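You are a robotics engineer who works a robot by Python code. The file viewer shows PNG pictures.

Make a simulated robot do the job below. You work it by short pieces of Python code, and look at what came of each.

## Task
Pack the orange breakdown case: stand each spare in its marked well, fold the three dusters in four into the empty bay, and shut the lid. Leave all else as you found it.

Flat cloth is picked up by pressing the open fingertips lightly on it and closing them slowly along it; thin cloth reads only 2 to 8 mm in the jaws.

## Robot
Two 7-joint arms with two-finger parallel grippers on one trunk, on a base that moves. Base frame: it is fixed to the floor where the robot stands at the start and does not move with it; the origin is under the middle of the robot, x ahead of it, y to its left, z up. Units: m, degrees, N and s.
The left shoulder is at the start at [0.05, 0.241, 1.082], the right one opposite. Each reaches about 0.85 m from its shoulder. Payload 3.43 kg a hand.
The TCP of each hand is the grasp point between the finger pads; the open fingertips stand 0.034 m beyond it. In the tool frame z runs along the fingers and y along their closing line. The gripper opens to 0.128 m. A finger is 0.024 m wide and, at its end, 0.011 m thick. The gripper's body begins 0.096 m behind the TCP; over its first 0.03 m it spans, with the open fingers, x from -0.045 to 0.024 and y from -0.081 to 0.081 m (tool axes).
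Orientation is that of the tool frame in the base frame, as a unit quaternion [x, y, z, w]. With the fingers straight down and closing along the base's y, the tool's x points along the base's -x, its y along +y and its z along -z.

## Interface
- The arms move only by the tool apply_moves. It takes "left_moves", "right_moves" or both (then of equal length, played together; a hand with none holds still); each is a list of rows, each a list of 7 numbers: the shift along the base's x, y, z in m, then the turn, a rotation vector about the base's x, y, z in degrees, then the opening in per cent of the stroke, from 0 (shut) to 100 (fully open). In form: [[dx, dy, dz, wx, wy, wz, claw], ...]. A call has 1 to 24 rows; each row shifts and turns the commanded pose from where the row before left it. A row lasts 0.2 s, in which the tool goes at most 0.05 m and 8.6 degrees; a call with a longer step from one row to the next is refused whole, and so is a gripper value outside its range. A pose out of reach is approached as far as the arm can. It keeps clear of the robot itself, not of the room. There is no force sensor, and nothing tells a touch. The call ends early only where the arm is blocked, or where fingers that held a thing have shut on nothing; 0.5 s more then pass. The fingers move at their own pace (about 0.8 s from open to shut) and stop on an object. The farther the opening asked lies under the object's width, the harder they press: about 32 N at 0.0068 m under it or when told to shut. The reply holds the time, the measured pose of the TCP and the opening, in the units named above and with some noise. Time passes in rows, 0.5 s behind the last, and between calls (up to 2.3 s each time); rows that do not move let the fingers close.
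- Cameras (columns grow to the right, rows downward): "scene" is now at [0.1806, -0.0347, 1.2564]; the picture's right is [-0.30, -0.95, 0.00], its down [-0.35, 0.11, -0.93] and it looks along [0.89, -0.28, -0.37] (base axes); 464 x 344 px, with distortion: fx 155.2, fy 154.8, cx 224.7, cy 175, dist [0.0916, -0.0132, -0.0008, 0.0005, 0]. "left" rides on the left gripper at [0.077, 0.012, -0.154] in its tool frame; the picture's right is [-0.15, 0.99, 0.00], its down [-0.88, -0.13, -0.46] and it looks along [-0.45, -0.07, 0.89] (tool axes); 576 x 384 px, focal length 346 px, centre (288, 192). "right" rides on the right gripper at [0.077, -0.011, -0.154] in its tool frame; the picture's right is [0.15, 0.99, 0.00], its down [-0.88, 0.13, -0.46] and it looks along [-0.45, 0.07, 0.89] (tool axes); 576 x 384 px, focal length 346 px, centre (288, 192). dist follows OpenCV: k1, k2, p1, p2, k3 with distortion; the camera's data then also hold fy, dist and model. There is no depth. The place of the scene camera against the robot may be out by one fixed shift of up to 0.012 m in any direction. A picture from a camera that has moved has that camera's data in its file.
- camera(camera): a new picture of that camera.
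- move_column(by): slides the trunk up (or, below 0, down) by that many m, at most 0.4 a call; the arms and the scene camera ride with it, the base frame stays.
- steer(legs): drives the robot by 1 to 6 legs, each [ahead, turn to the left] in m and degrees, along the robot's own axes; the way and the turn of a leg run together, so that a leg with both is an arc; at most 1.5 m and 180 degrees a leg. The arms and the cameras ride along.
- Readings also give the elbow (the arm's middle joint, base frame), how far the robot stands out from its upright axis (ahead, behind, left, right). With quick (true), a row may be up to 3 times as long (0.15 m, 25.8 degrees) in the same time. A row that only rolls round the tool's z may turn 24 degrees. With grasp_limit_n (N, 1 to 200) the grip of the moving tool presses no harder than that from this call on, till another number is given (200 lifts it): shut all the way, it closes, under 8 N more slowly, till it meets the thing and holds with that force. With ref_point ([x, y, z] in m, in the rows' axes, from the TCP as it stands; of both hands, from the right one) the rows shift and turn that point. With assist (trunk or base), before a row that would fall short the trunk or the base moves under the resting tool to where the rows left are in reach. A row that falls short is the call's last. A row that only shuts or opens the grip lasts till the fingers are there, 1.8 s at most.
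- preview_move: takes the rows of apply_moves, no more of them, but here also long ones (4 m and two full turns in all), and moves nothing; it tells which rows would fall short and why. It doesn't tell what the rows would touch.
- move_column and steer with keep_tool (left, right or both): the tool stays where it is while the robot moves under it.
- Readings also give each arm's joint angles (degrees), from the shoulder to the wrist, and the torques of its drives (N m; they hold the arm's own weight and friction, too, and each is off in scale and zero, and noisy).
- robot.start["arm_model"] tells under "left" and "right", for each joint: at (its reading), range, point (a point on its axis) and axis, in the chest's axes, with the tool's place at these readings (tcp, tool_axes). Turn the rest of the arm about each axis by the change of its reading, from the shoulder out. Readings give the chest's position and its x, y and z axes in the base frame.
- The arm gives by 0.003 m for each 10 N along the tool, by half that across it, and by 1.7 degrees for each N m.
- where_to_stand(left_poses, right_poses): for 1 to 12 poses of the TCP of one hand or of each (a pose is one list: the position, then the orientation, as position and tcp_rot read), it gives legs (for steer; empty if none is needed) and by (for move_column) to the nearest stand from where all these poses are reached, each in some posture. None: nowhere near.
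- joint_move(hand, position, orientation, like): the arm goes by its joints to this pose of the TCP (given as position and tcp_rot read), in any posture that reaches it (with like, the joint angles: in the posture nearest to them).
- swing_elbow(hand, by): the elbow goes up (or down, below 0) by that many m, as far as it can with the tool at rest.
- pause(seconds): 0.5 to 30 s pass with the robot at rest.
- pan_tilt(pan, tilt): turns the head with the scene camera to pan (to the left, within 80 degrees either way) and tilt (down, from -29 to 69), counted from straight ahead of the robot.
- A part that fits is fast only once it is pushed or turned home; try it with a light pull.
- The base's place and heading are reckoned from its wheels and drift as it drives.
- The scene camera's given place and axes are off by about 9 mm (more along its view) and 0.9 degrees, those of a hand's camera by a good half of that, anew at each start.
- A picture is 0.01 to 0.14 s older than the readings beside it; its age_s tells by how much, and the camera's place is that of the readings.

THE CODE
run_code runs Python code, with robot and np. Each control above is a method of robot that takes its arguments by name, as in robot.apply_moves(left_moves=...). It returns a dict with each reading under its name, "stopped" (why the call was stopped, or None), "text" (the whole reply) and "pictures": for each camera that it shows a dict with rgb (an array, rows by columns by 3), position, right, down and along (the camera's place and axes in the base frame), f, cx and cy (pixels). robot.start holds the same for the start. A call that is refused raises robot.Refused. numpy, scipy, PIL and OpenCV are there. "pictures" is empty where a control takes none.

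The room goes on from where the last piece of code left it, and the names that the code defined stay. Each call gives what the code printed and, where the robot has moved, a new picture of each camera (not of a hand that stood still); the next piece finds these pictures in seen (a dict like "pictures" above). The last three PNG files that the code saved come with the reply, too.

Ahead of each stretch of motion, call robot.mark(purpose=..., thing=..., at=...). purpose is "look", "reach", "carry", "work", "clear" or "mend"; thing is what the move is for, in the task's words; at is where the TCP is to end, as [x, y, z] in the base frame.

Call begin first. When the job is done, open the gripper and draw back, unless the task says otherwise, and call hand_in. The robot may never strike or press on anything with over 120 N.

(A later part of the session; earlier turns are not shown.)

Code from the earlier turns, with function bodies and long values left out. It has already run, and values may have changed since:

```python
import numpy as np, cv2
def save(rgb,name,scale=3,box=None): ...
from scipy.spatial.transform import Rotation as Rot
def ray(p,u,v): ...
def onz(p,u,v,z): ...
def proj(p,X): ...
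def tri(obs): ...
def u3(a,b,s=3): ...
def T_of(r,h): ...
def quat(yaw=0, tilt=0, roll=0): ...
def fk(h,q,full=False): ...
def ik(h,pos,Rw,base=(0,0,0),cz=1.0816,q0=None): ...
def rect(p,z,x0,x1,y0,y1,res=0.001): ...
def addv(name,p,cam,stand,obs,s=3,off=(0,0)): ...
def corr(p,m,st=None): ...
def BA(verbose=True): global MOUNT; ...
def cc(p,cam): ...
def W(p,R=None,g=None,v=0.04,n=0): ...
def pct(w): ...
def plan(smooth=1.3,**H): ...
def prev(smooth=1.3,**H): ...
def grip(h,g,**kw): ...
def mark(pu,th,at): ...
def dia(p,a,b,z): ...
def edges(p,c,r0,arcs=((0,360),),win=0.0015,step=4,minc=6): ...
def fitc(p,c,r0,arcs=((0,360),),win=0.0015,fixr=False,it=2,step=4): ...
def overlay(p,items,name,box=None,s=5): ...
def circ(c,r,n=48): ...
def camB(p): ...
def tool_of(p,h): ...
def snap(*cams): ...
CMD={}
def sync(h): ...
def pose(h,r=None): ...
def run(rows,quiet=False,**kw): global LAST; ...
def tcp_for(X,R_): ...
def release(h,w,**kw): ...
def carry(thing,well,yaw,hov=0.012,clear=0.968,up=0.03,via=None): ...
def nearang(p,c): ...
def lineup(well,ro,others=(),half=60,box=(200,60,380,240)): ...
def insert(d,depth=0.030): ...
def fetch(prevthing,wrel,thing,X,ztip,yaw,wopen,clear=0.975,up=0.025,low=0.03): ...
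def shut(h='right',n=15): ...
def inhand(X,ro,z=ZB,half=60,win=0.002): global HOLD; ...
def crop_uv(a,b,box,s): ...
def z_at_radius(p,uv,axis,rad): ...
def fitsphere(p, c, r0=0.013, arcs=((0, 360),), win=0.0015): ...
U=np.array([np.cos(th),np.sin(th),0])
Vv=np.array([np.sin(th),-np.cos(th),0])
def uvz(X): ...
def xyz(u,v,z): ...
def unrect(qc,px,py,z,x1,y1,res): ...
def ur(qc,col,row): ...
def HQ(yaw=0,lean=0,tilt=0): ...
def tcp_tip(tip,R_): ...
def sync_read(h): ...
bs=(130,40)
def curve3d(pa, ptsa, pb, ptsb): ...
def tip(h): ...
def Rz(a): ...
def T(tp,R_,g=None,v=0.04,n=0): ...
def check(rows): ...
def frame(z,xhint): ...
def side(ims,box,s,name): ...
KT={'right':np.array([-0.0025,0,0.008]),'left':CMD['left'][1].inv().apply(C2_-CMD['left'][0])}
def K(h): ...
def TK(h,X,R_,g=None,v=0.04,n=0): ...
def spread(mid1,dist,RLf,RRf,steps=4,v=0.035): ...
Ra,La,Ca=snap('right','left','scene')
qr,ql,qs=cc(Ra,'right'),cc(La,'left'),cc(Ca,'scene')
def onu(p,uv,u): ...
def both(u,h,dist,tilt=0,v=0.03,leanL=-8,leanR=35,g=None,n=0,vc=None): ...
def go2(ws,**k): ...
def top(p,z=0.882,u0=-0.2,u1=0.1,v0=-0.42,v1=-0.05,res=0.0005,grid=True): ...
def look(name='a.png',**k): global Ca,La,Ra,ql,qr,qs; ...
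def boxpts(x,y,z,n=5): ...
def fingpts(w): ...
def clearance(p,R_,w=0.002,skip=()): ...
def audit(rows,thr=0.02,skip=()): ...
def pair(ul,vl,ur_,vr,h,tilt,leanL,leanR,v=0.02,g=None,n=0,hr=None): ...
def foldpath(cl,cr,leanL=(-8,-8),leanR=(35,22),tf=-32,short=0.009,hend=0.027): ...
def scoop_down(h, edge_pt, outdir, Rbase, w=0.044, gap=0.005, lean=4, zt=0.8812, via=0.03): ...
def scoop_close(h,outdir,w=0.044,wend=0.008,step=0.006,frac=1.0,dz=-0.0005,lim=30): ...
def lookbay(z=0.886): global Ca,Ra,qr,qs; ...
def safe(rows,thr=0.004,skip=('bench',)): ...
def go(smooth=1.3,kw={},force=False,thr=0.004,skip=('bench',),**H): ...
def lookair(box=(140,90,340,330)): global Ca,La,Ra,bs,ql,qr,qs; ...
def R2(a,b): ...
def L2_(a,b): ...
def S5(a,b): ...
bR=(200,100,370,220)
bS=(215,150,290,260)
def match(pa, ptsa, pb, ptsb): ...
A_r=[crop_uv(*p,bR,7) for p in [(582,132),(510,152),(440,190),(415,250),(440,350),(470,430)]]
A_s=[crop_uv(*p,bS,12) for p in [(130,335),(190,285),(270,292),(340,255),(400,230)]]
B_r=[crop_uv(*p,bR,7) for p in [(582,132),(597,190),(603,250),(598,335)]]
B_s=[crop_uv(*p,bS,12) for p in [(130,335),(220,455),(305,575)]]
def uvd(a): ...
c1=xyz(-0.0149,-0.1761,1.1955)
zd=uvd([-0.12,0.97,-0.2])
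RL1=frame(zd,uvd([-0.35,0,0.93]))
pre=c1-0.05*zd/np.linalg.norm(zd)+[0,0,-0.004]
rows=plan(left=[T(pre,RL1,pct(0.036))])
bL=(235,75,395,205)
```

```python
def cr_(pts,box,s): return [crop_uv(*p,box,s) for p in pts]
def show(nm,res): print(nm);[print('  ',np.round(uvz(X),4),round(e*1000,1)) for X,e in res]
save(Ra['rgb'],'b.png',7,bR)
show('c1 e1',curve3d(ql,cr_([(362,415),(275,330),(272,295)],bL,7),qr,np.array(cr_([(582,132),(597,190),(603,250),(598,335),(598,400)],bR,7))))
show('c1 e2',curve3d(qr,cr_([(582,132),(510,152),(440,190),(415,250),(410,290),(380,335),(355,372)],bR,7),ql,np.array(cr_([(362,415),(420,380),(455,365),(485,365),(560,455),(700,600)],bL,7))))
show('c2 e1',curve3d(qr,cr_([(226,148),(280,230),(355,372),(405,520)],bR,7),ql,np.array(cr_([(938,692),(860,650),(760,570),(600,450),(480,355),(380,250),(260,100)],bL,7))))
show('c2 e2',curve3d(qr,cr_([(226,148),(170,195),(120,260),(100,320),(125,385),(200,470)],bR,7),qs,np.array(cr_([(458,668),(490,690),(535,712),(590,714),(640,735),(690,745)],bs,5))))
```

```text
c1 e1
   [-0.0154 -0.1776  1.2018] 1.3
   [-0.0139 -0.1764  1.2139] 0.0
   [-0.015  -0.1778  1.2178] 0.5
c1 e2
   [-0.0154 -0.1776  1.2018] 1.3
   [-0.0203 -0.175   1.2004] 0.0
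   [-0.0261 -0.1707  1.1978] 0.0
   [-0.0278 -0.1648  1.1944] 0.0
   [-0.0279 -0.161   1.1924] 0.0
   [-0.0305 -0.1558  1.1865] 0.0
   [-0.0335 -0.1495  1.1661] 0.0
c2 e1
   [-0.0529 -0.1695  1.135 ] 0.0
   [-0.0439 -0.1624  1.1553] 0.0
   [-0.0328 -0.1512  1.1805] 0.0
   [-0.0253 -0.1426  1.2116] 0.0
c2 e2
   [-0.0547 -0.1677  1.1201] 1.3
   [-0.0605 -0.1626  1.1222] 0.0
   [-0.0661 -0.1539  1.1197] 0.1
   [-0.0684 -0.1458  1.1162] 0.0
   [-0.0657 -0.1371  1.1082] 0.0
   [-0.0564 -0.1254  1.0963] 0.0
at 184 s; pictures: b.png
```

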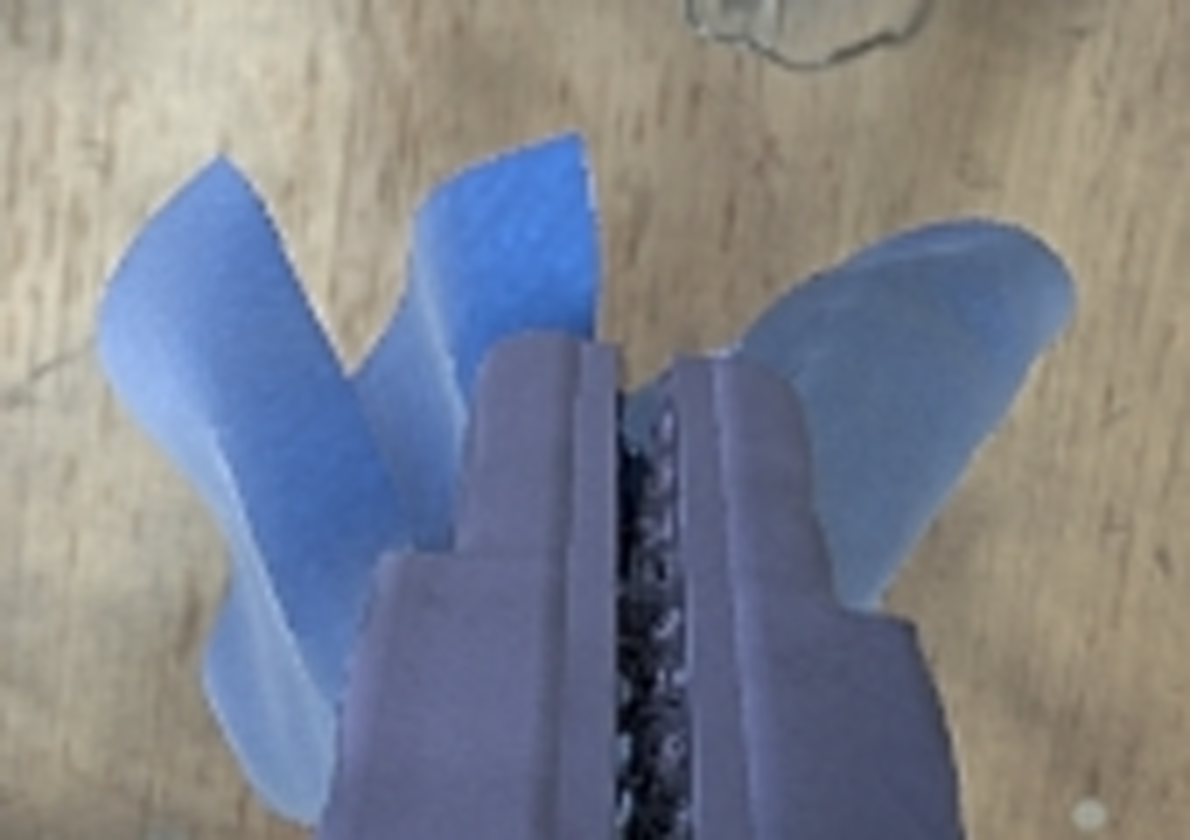

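```python
def nrm(a): a=np.array(a,float);return a/np.linalg.norm(a)
c2=xyz(-0.0555,-0.1685,1.126);e2=nrm(uvd([-0.42,0.88,-0.17]));RL2=frame(e2,uvd([0.37,0.28,0.89]));e1=RL2.apply([1,0,0])
tg=c2+0.0135*e1+0.021*e2
pre=tg-0.045*e2
rows=plan(left=[T(pre,RL2,pct(0.024)),T(tg,RL2)]);print(check(rows));audit(rows,0.04)
go(left=[T(pre,RL2,pct(0.024))])
lookair()
save(La['rgb'],'b.png',5,(190,70,400,230))
```

```text
every row is in reach
left 9 {}
left t 185.7 N 8 [0.6352 0.3186 1.1486] err [0.3 0.8 0.8] w 0.0239 q [102.2, 39.9, -109.3, 83.8, 3.3, 73.3, -70.7] cz 1.1918
at 186 s; pictures: scene, left, a.png, c.png, b.png
```

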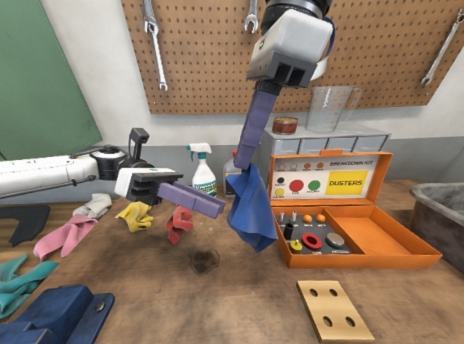

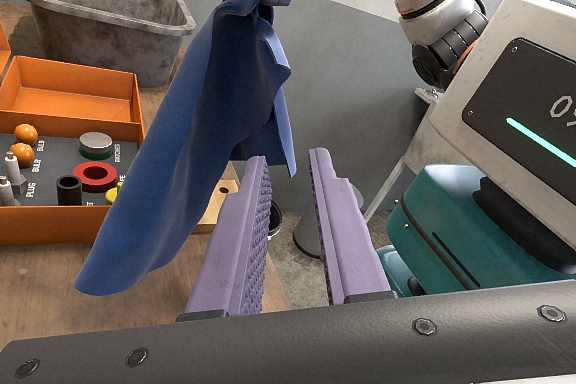

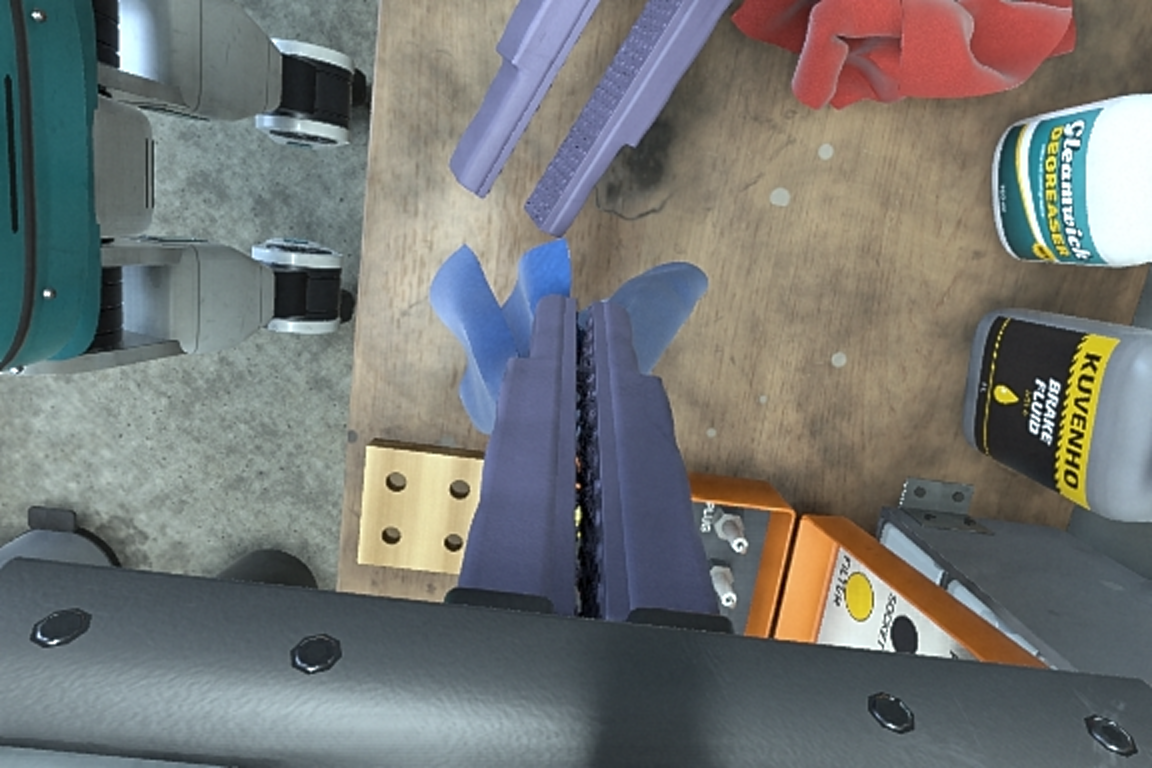

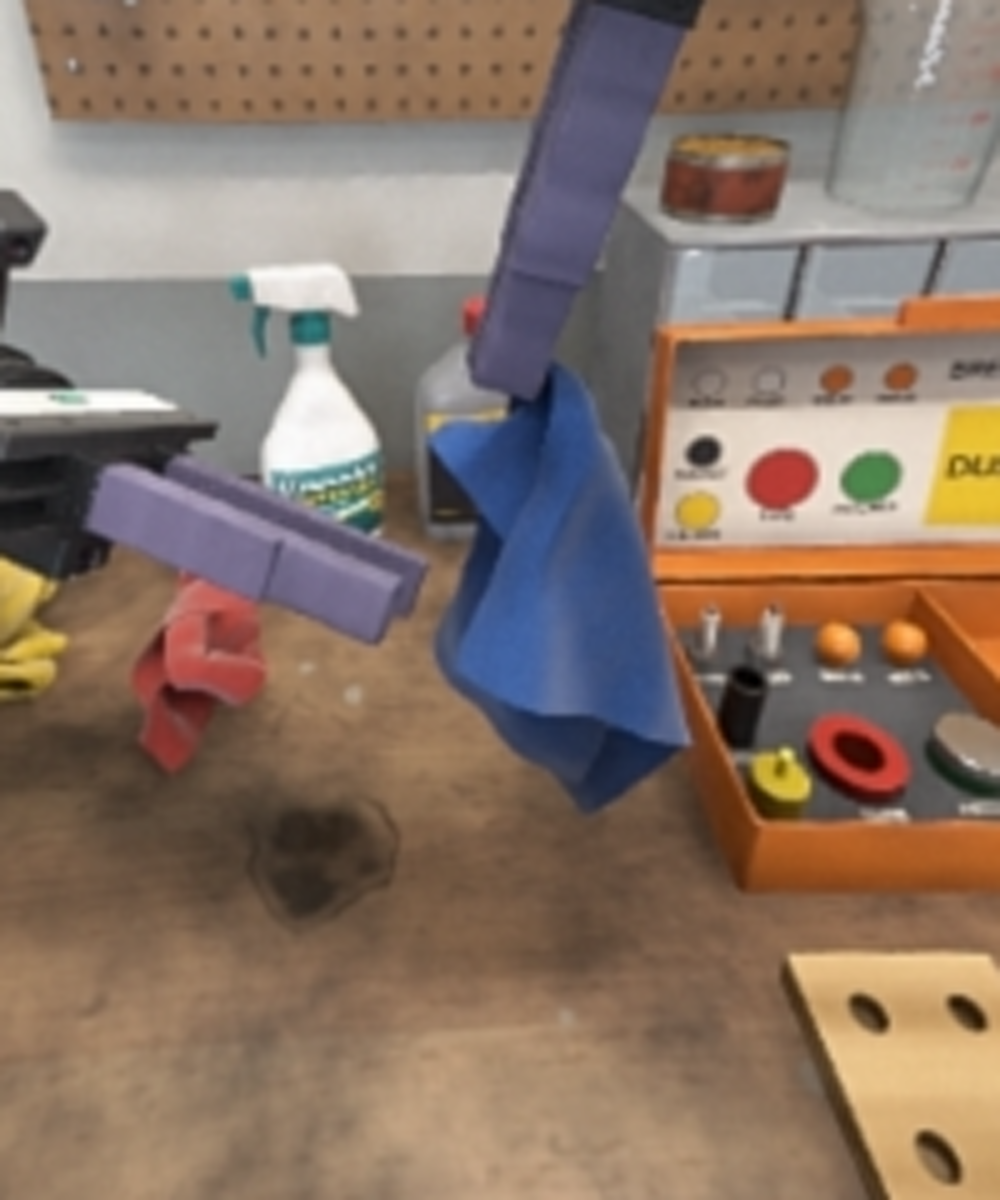

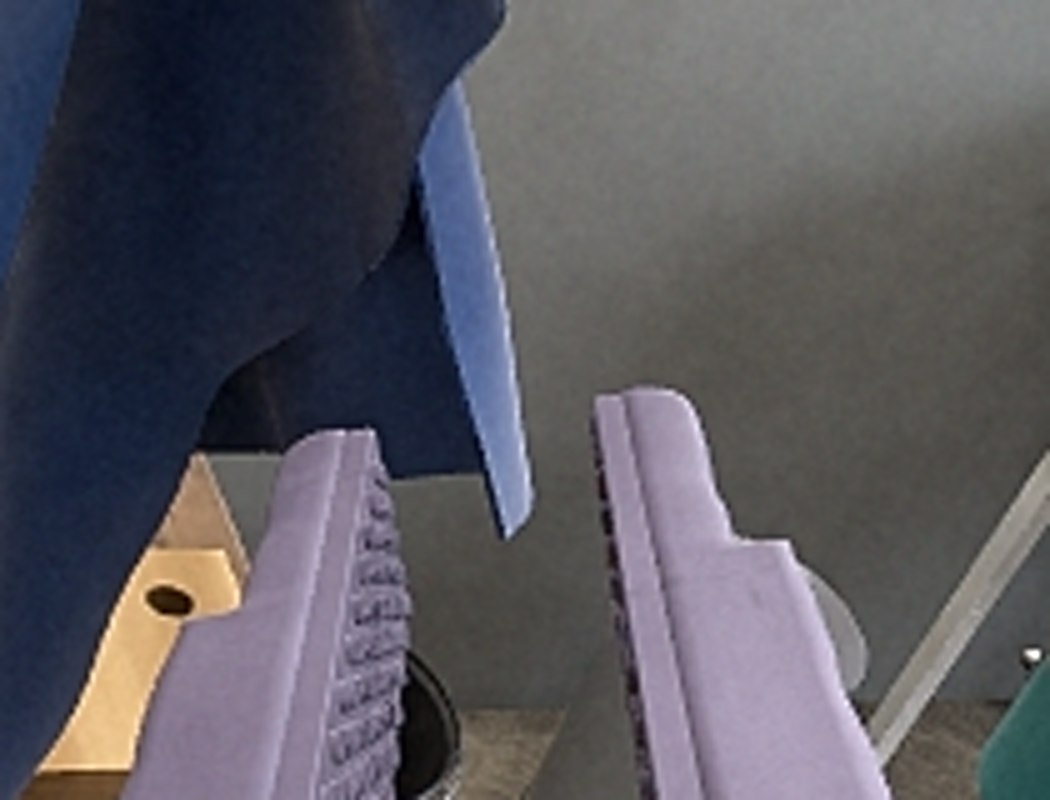

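```python
X,e=tri([(ql,*crop_uv(505,540,(190,70,400,230),5)),R2(465,244)]);print(uvz(X),e,uvz(c2))
c2=X;tg=c2+0.0135*e1+0.021*e2-0.001*RL2.apply([0,-1,0])
go(left=[T(tg,RL2,v=0.02)]);shut('left',30)
KT['left']=CMD['left'][1].inv().apply(c2-CMD['left'][0]);print(KT)
lookair();save(La['rgb'],'b.png',5,(190,70,400,230))
```

```text
[-0.0541 -0.1686  1.1261] [0.0005597256662581517, 0.0005597256662582011] [-0.0555 -0.1685  1.126 ]
left t 186.8 N 4 [0.6125 0.2802 1.1414] err [-0.1 -0.   0.8] w 0.0239 q [102.1, 37.3, -109.5, 89.0, 4.3, 65.6, -71.5] cz 1.1922
left t 187.6 N 1 [0.6126 0.2803 1.1414] err [0.  0.1 0.8] w 0.0021 q [102.1, 37.3, -109.5, 89.0, 4.3, 65.6, -71.5] cz 1.1921
{'right': array([-0.0025,  0.    ,  0.008 ]), 'left': array([-0.0135, -0.001 ,  0.013 ])}
at 188 s; pictures: scene, left, a.png, c.png, b.png
```

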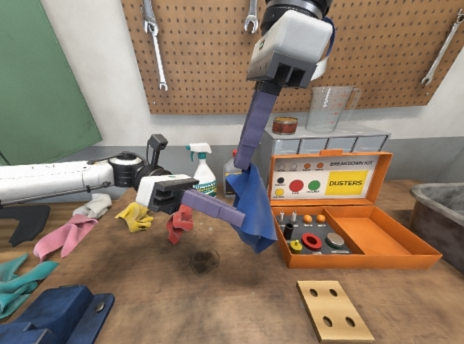

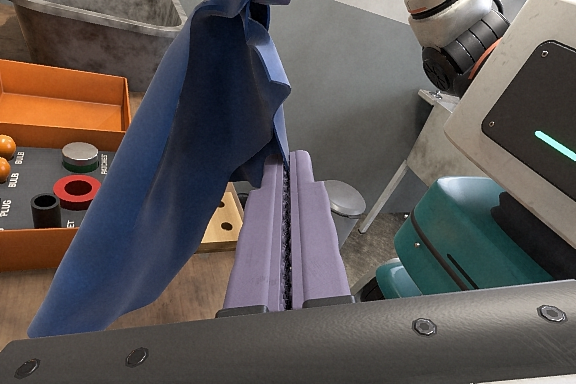

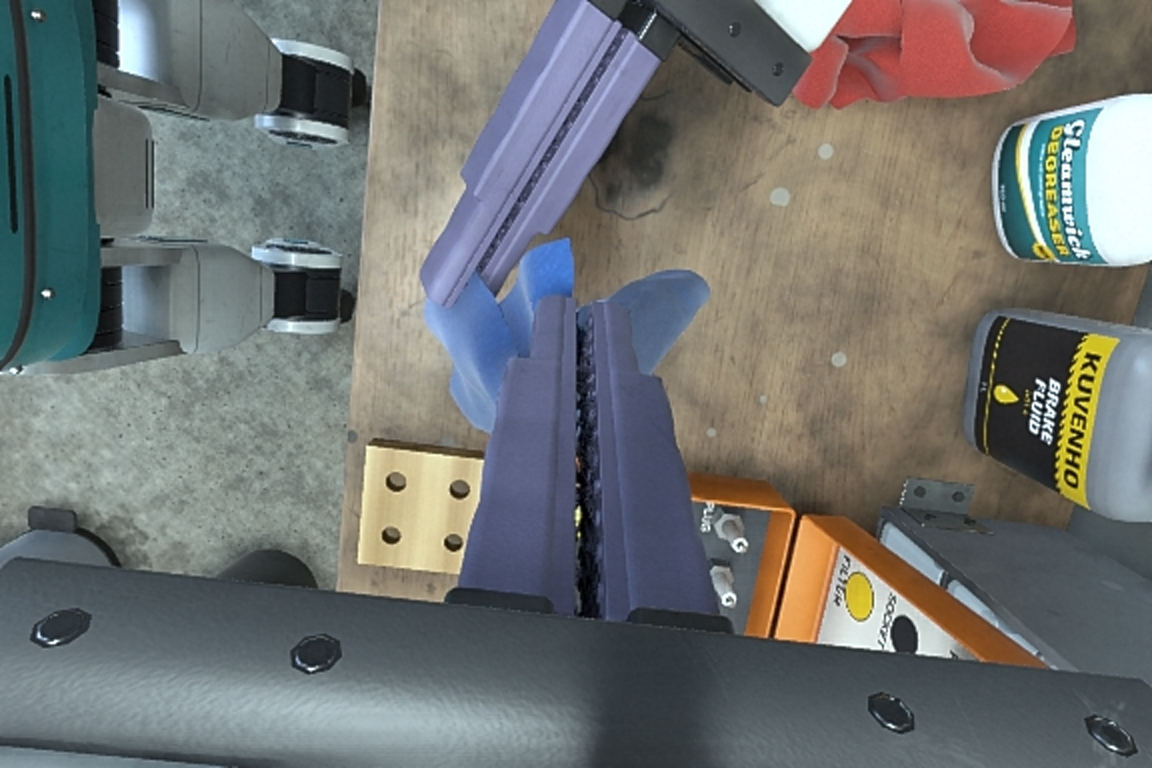

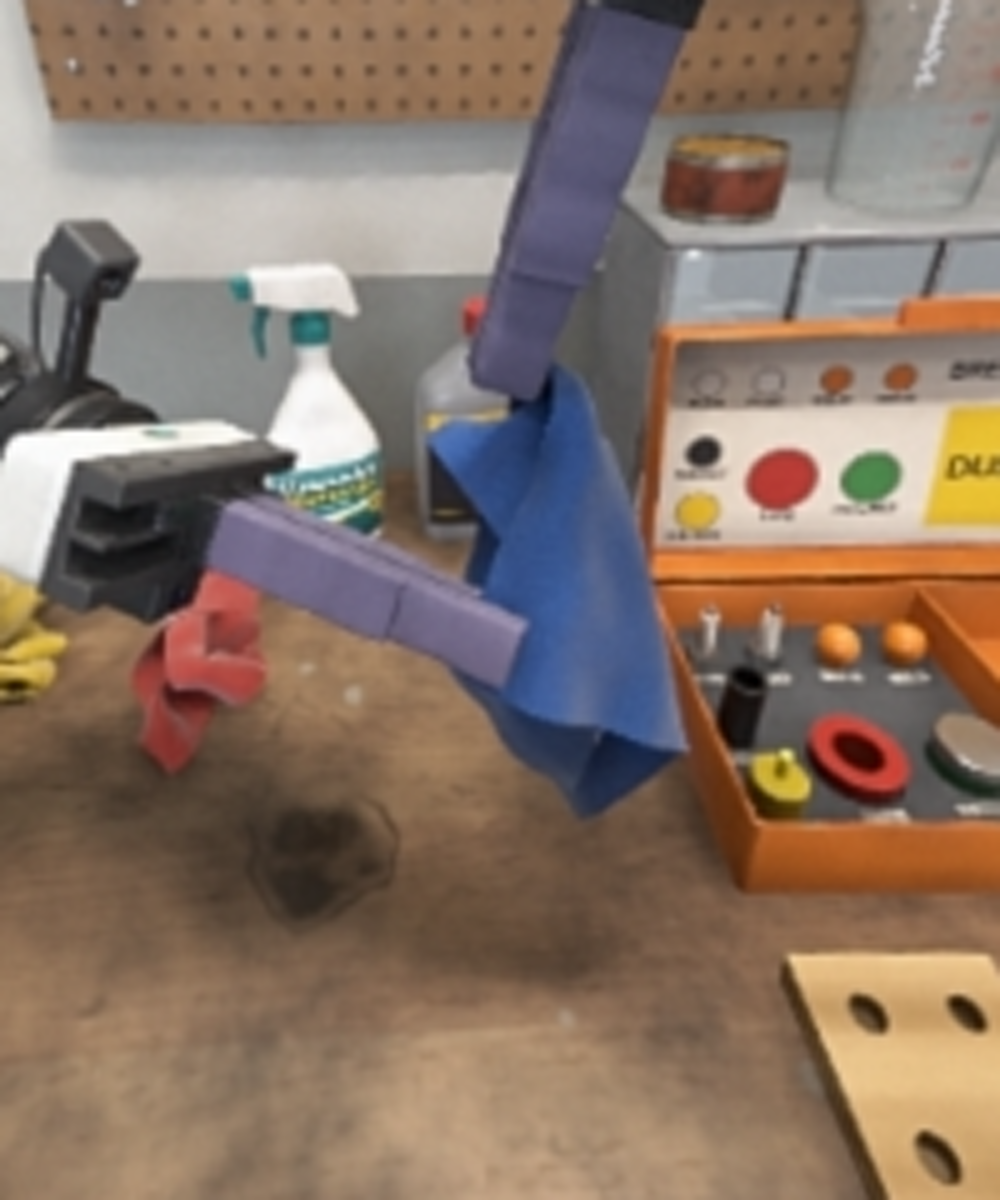

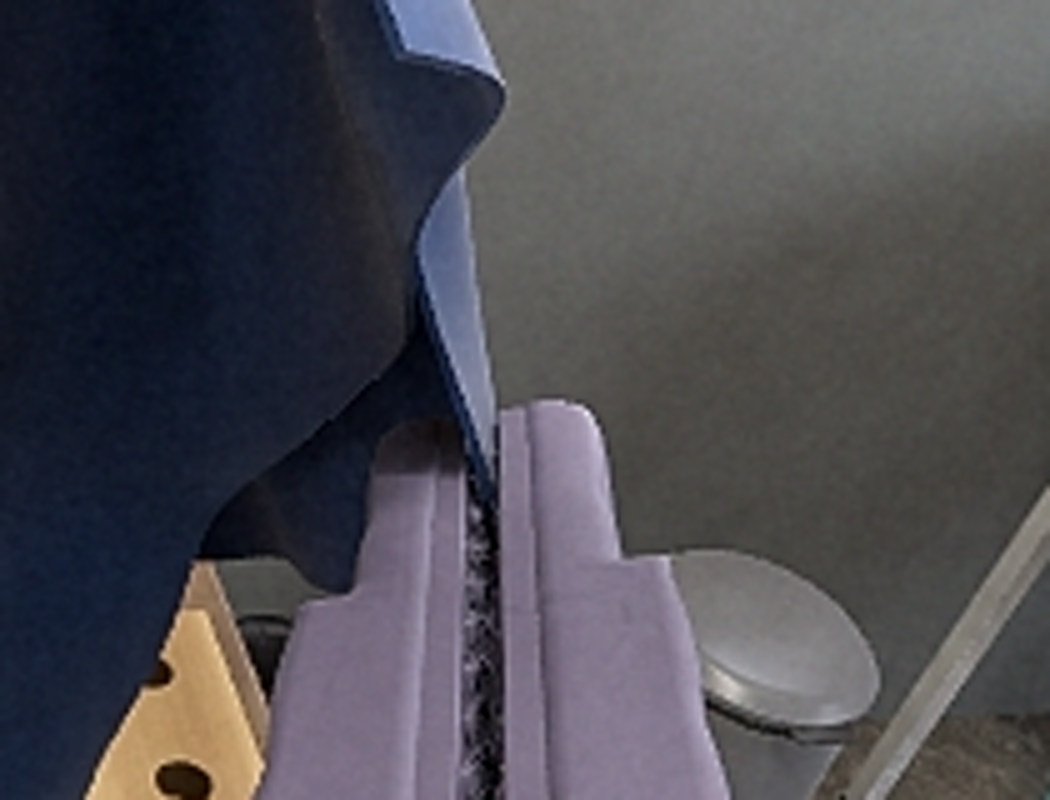

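```python
wl=[T(xyz(-0.045,-0.215,1.195),HQ(90,-48),v=0.035),T(xyz(-0.035,-0.245,1.225),HQ(90,-30),v=0.03,n=3),T(xyz(-0.02,-0.30,1.24),HQ(90,-10),v=0.03)]
wr=[W(None,None,0),W(None,None,pct(0.034),n=3),T(xyz(-0.03,-0.07,1.13),HQ(-90,55))]
rows=plan(left=wl,right=wr);print(check(rows));audit(rows,0.05)
mark('mend','blue duster',tcp_tip(xyz(-0.02,-0.30,1.24),HQ(90,-10)))
go(left=wl,right=wr)
lookair((100,90,300,330))
```

```text
every row is in reach
left 15 {}
right 15 {}
left t 191.7 N 15 [0.6502 0.4075 1.2748] err [0.3 0.4 1.3] w 0.0019 q [147.2, 24.4, -120.3, 76.1, -33.6, 95.4, -46.9] cz 1.1919
right t 191.7 N 15 [0.6146 0.145  1.149 ] err [ 0.3 -0.6 -0.5] w 0.0338 q [101.2, 65.8, -86.5, 107.4, -40.1, 64.3, -52.2] cz 1.1919
at 192 s; pictures: scene, right, left, a.png, b.png, c.png
```

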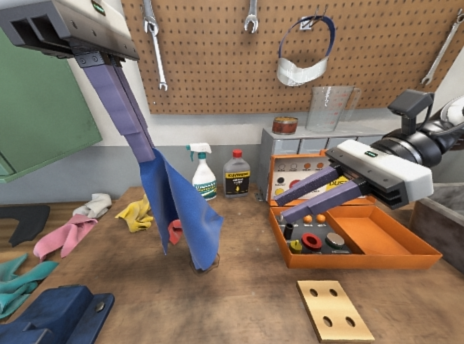

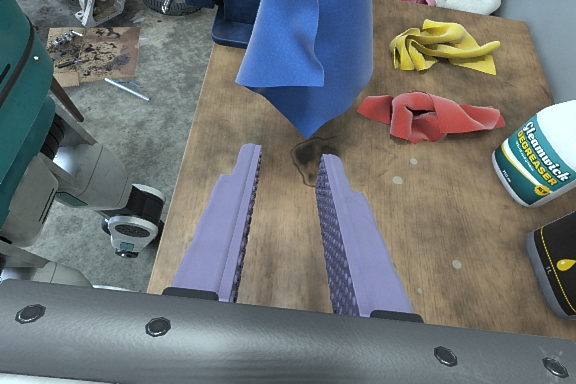

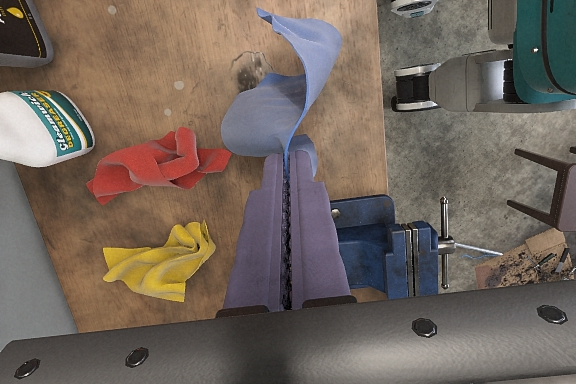

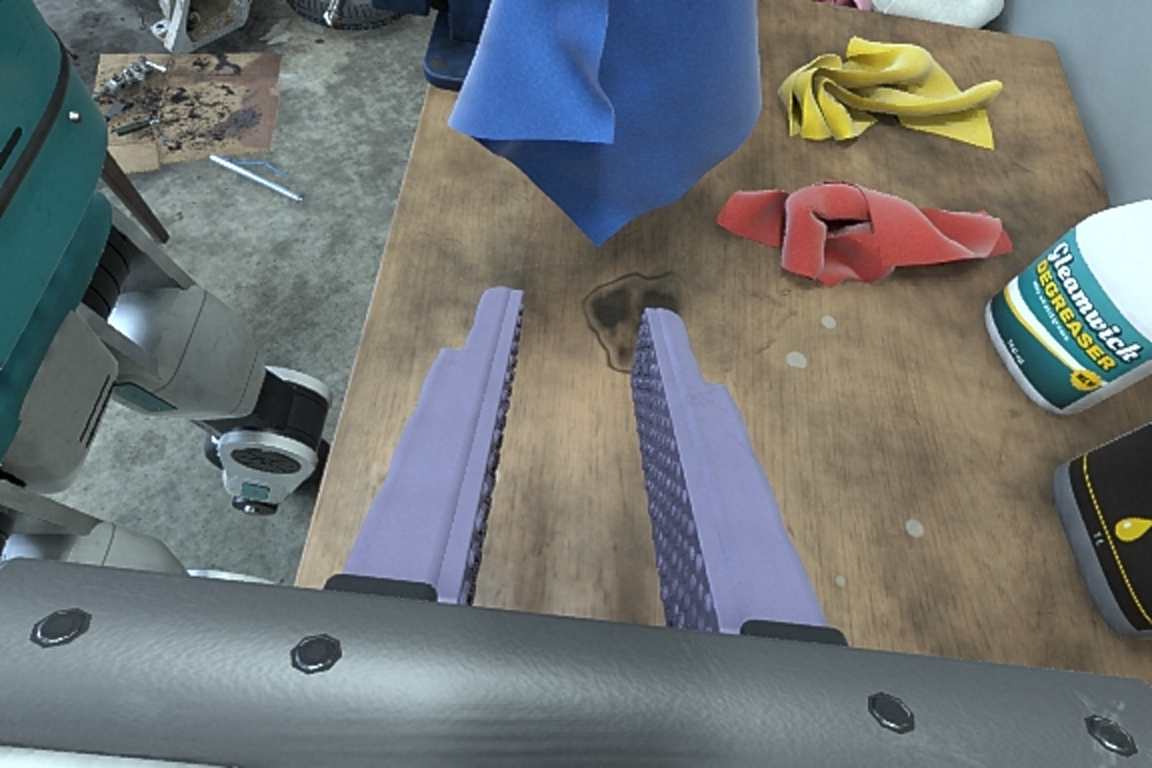

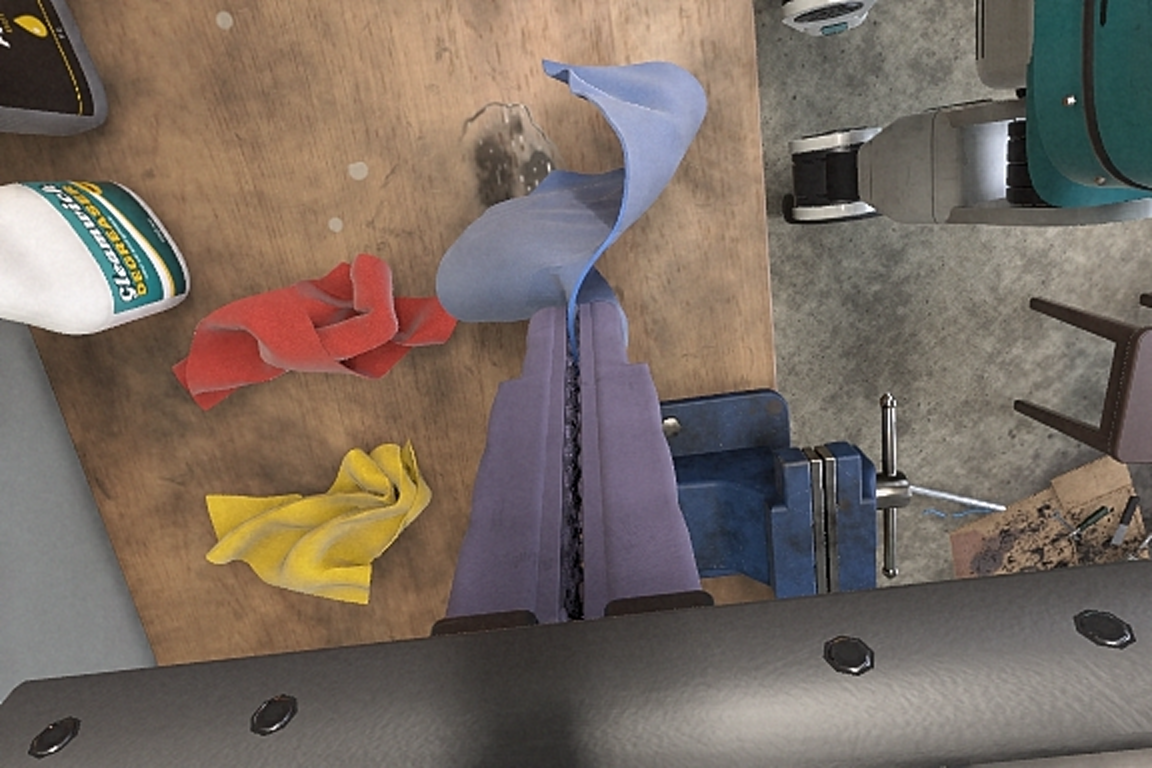

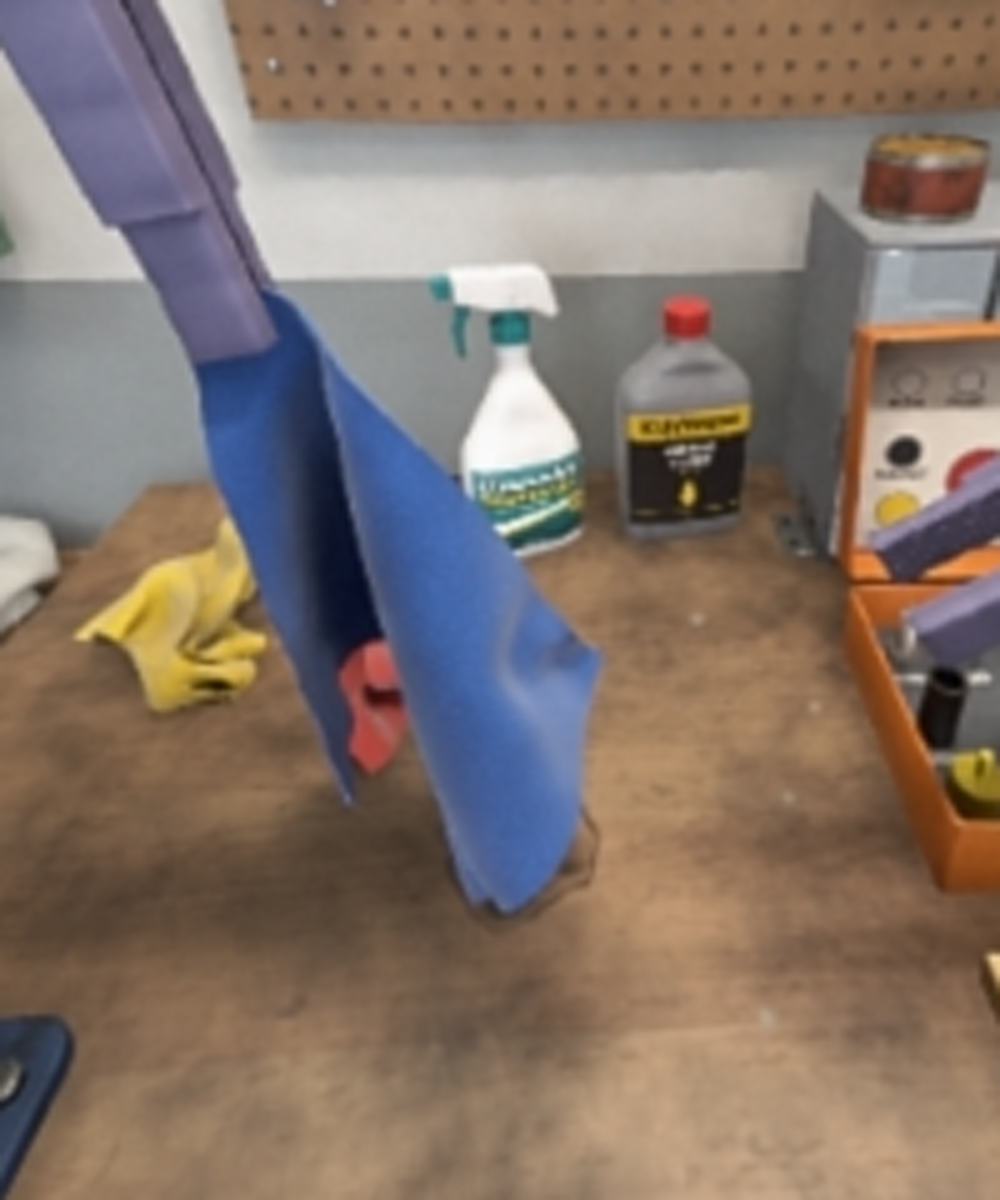

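```python
for nm,obs in {'c1':[R2(613,142),L2_(543,60)],'c1b':[R2(613,142),L2_(545,72)],'low':[R2(598,245),S5(478,910)],'lobe':[R2(449,125),L2_(706,105)],'k':[R2(598,75),S5(600,655)],'k2':[R2(598,75),L2_(570,70)]}.items():
    X,e=tri(obs);print(nm,uvz(X),np.round(np.array(e)*1000,1))
bL=(255,15,365,125);bR=(210,0,330,90)
save(La['rgb'],'a.png',9,bL);save(Ra['rgb'],'b.png',9,bR)
```

```text
c1 [-0.0158 -0.1981  1.0857] [1.4 1.4]
c1b [-0.0155 -0.2028  1.0814] [1.3 1.3]
low [-0.0139 -0.2619  0.923 ] [12. 12.]
lobe [-0.0944 -0.2268  1.0538] [1. 1.]
k [-0.0338 -0.1914  1.1161] [7.7 7.7]
k2 [-0.0274 -0.2076  1.1108] [0.9 0.9]
at 192 s; pictures: a.png, b.png
```

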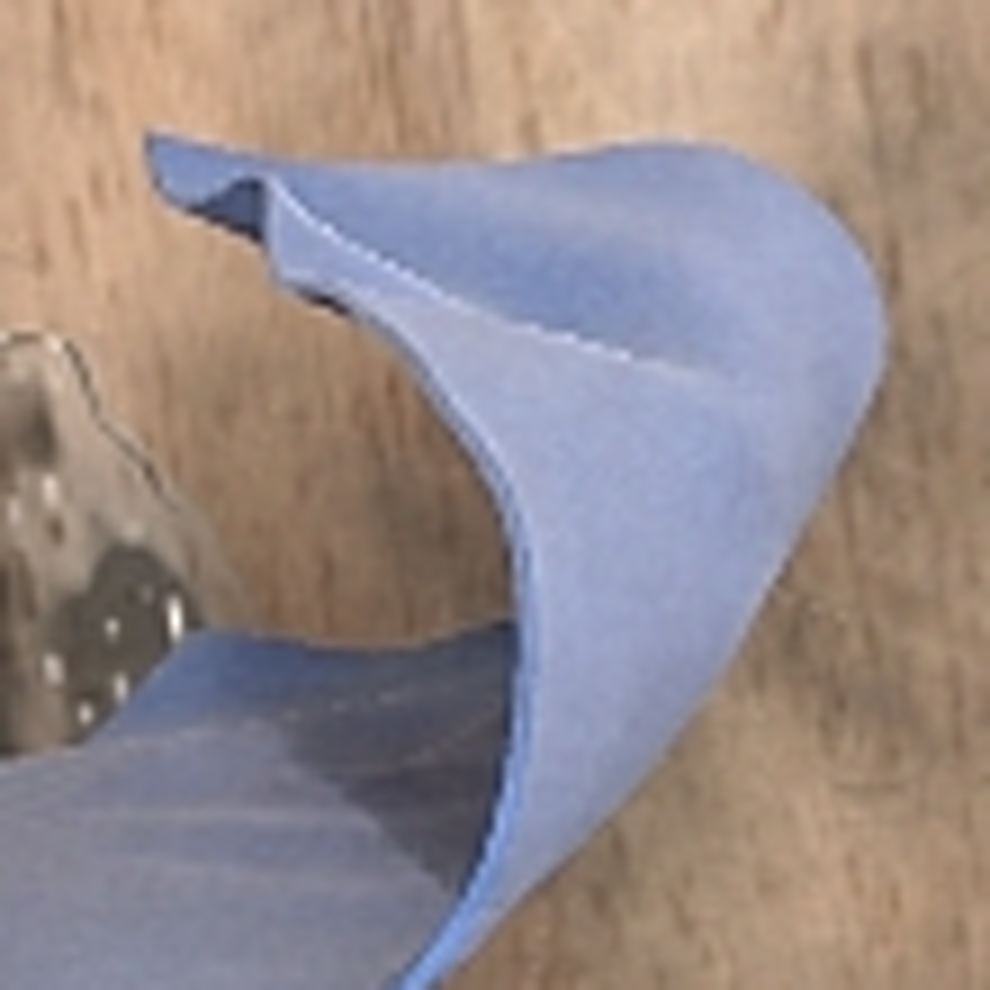

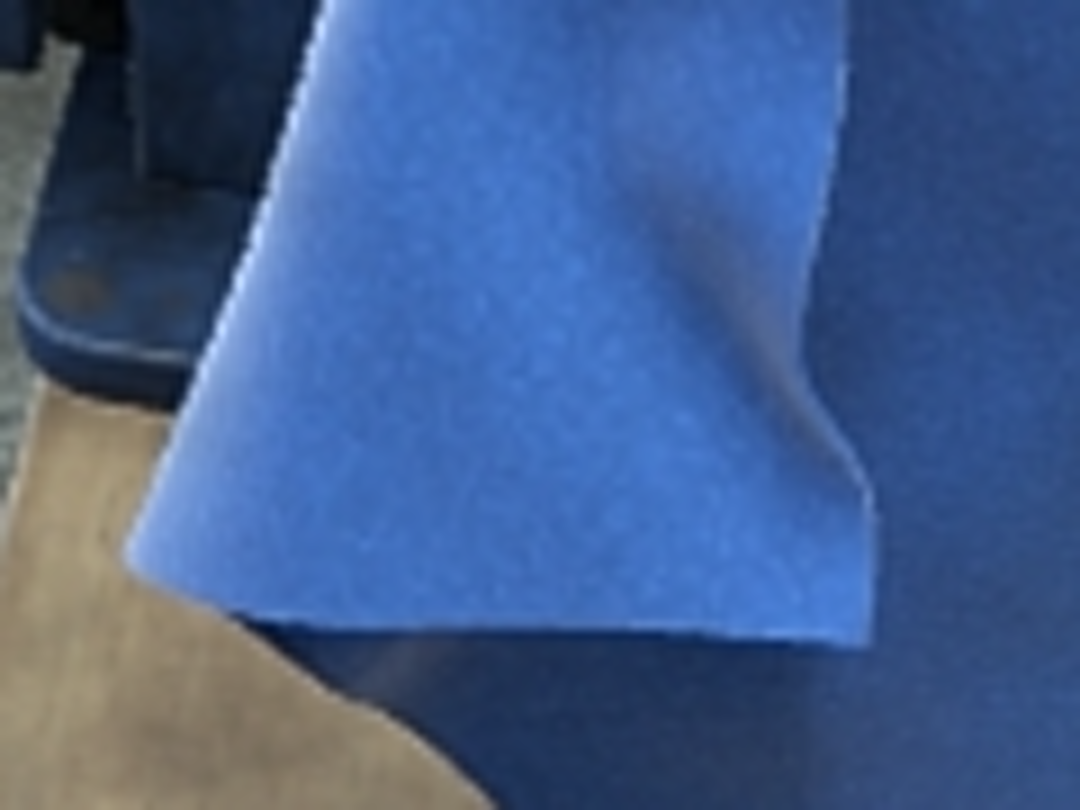

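```python
c=xyz(-0.0158,-0.1981,1.0857);e1=nrm(uvd([-0.28,-0.42,0.86]));e2=nrm(uvd([-0.9,-0.15,-0.38]))
def turn_plan(h,o,c,e1,e2,ang,newtip,back=0.055,w=0.026):
    Rr_=Rot.from_euler('z',ang,degrees=True);t0=tip(h)
    cn=newtip+Rr_.apply(c-t0);E2=Rr_.apply(e2);Ro=frame(E2,Rr_.apply(e1));E1=Ro.apply([1,0,0])
    tg=cn+0.0135*E1+0.021*E2
    return {h:[T(newtip,Rr_*CMD[h][1])],o:[T(tg-back*E2,Ro,pct(w))]},cn,Ro
H_,cn,Ro=turn_plan('left','right',c,e1,e2,-58,xyz(0.01,-0.27,1.235))
print(uvz(cn),Ro.as_matrix())
rows=plan(**H_);print(check(rows));audit(rows,0.05)
```

```text
[-0.0742 -0.2124  1.0807] [[ 0.2492  0.9304 -0.2689]
 [ 0.4494  0.1349  0.8831]
 [ 0.8579 -0.3409 -0.3845]]
every row is in reach
left 9 {}
right 9 {}
at 194 s; pictures: scene
```

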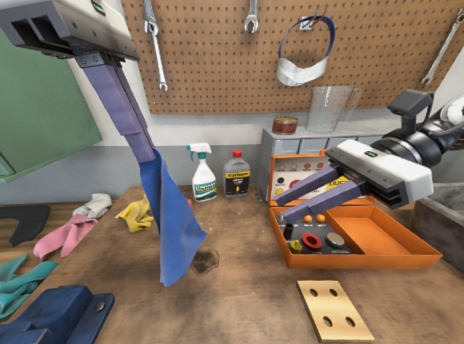

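```python
lookair((100,90,300,330))
```

```text
at 197 s; pictures: a.png, b.png, c.png
```

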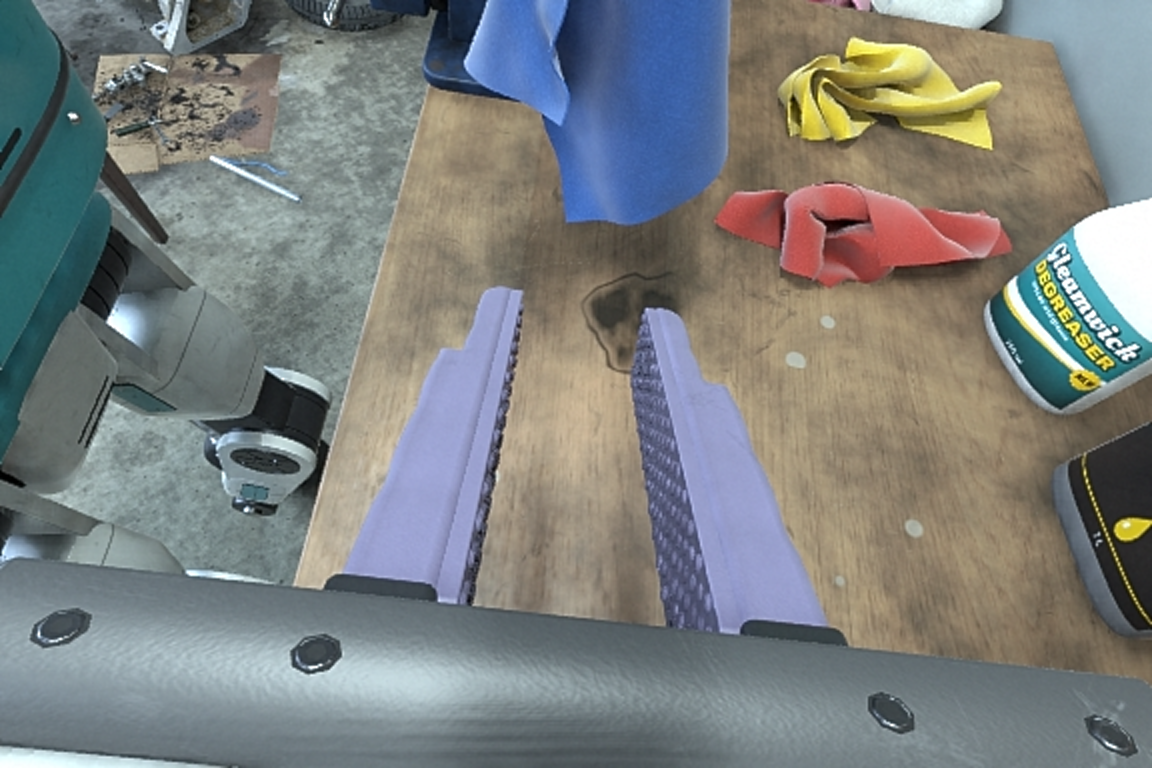

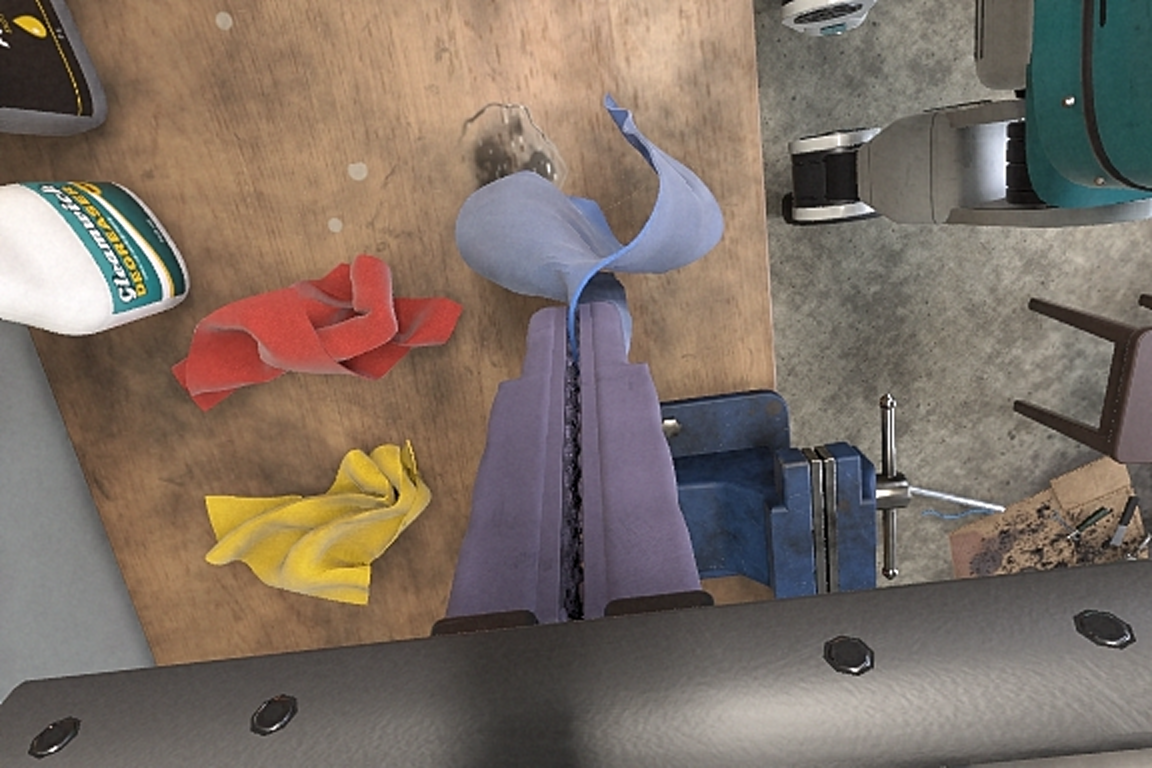

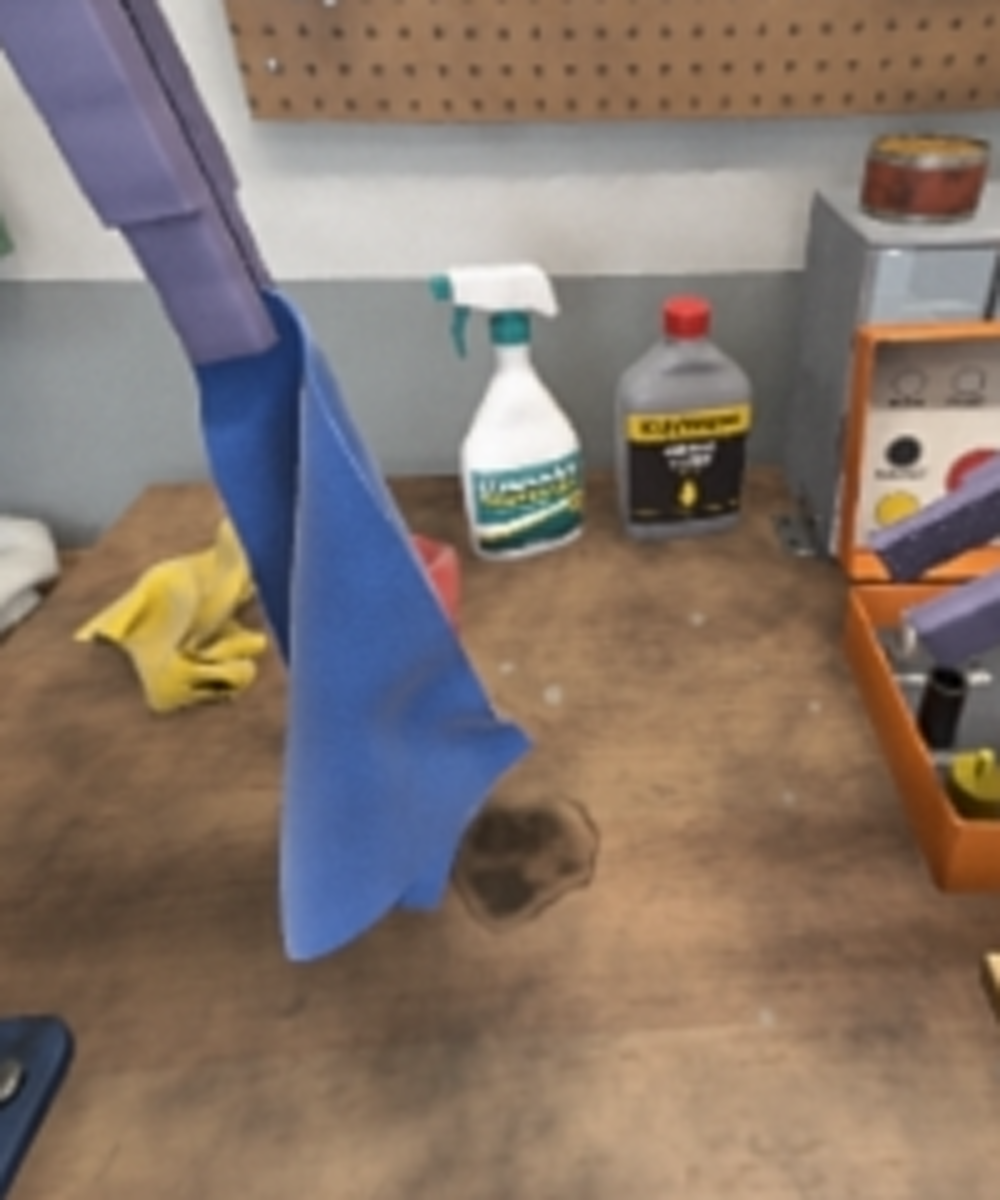

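```python
for nm,obs in {'c1':[R2(559,125),L2_(608,95)],'c1s':[R2(559,125),S5(531,742)],'c1b':[R2(567,97),L2_(628,112)],'lobe':[R2(465,65),L2_(722,225)]}.items():
    X,e=tri(obs);print(nm,uvz(X),np.round(np.array(e)*1000,1))
show('e2',curve3d(qr,[u3(*p,2) for p in [(559,125),(535,110),(510,98),(485,85)]],qs,np.array(cr_([(531,742),(490,790),(455,850),(400,905),(340,950),(300,962)],bs,5))))
show('e2L',curve3d(qr,[u3(*p,2) for p in [(559,125),(535,110),(510,98),(485,85)]],ql,np.array([u3(*p,2) for p in [(608,95),(630,120),(660,148),(700,180),(722,215)]])))
show('e1',curve3d(qr,[u3(*p,2) for p in [(559,125),(568,97),(555,50),(565,5)]],qs,np.array(cr_([(531,742),(520,722),(497,715),(470,660),(420,560),(360,450)],bs,5))))
Ra2,La2=snap('right','left');side([Ra,Ra2],(200,0,400,130),3,'a.png')
```

```text
c1 [-0.0425 -0.2162  1.074 ] [0.8 0.8]
c1s [-0.0428 -0.2184  1.0702] [1.7 1.7]
c1b [-0.0456 -0.2258  1.0827] [5.9 5.9]
lobe [-0.0985 -0.2898  1.0388] [0.8 0.8]
e2
   [-0.0428 -0.2184  1.0702] 1.7
   [-0.0534 -0.217   1.0797] 0.0
   [-0.0664 -0.2314  1.0717] 0.0
   [-0.0791 -0.2364  1.0726] 0.0
e2L
   [-0.0425 -0.2162  1.074 ] 0.8
   [-0.0542 -0.2304  1.0679] 0.1
   [-0.0677 -0.2446  1.0603] 0.1
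   [-0.0821 -0.2583  1.0541] 0.1
e1
   [-0.0417 -0.2193  1.0712] 0.0
   [-0.0392 -0.229   1.0795] 0.0
   [-0.0476 -0.232   1.1007] 0.0
   [-0.0455 -0.2375  1.1185] 0.0
at 199 s; pictures: a.png
```

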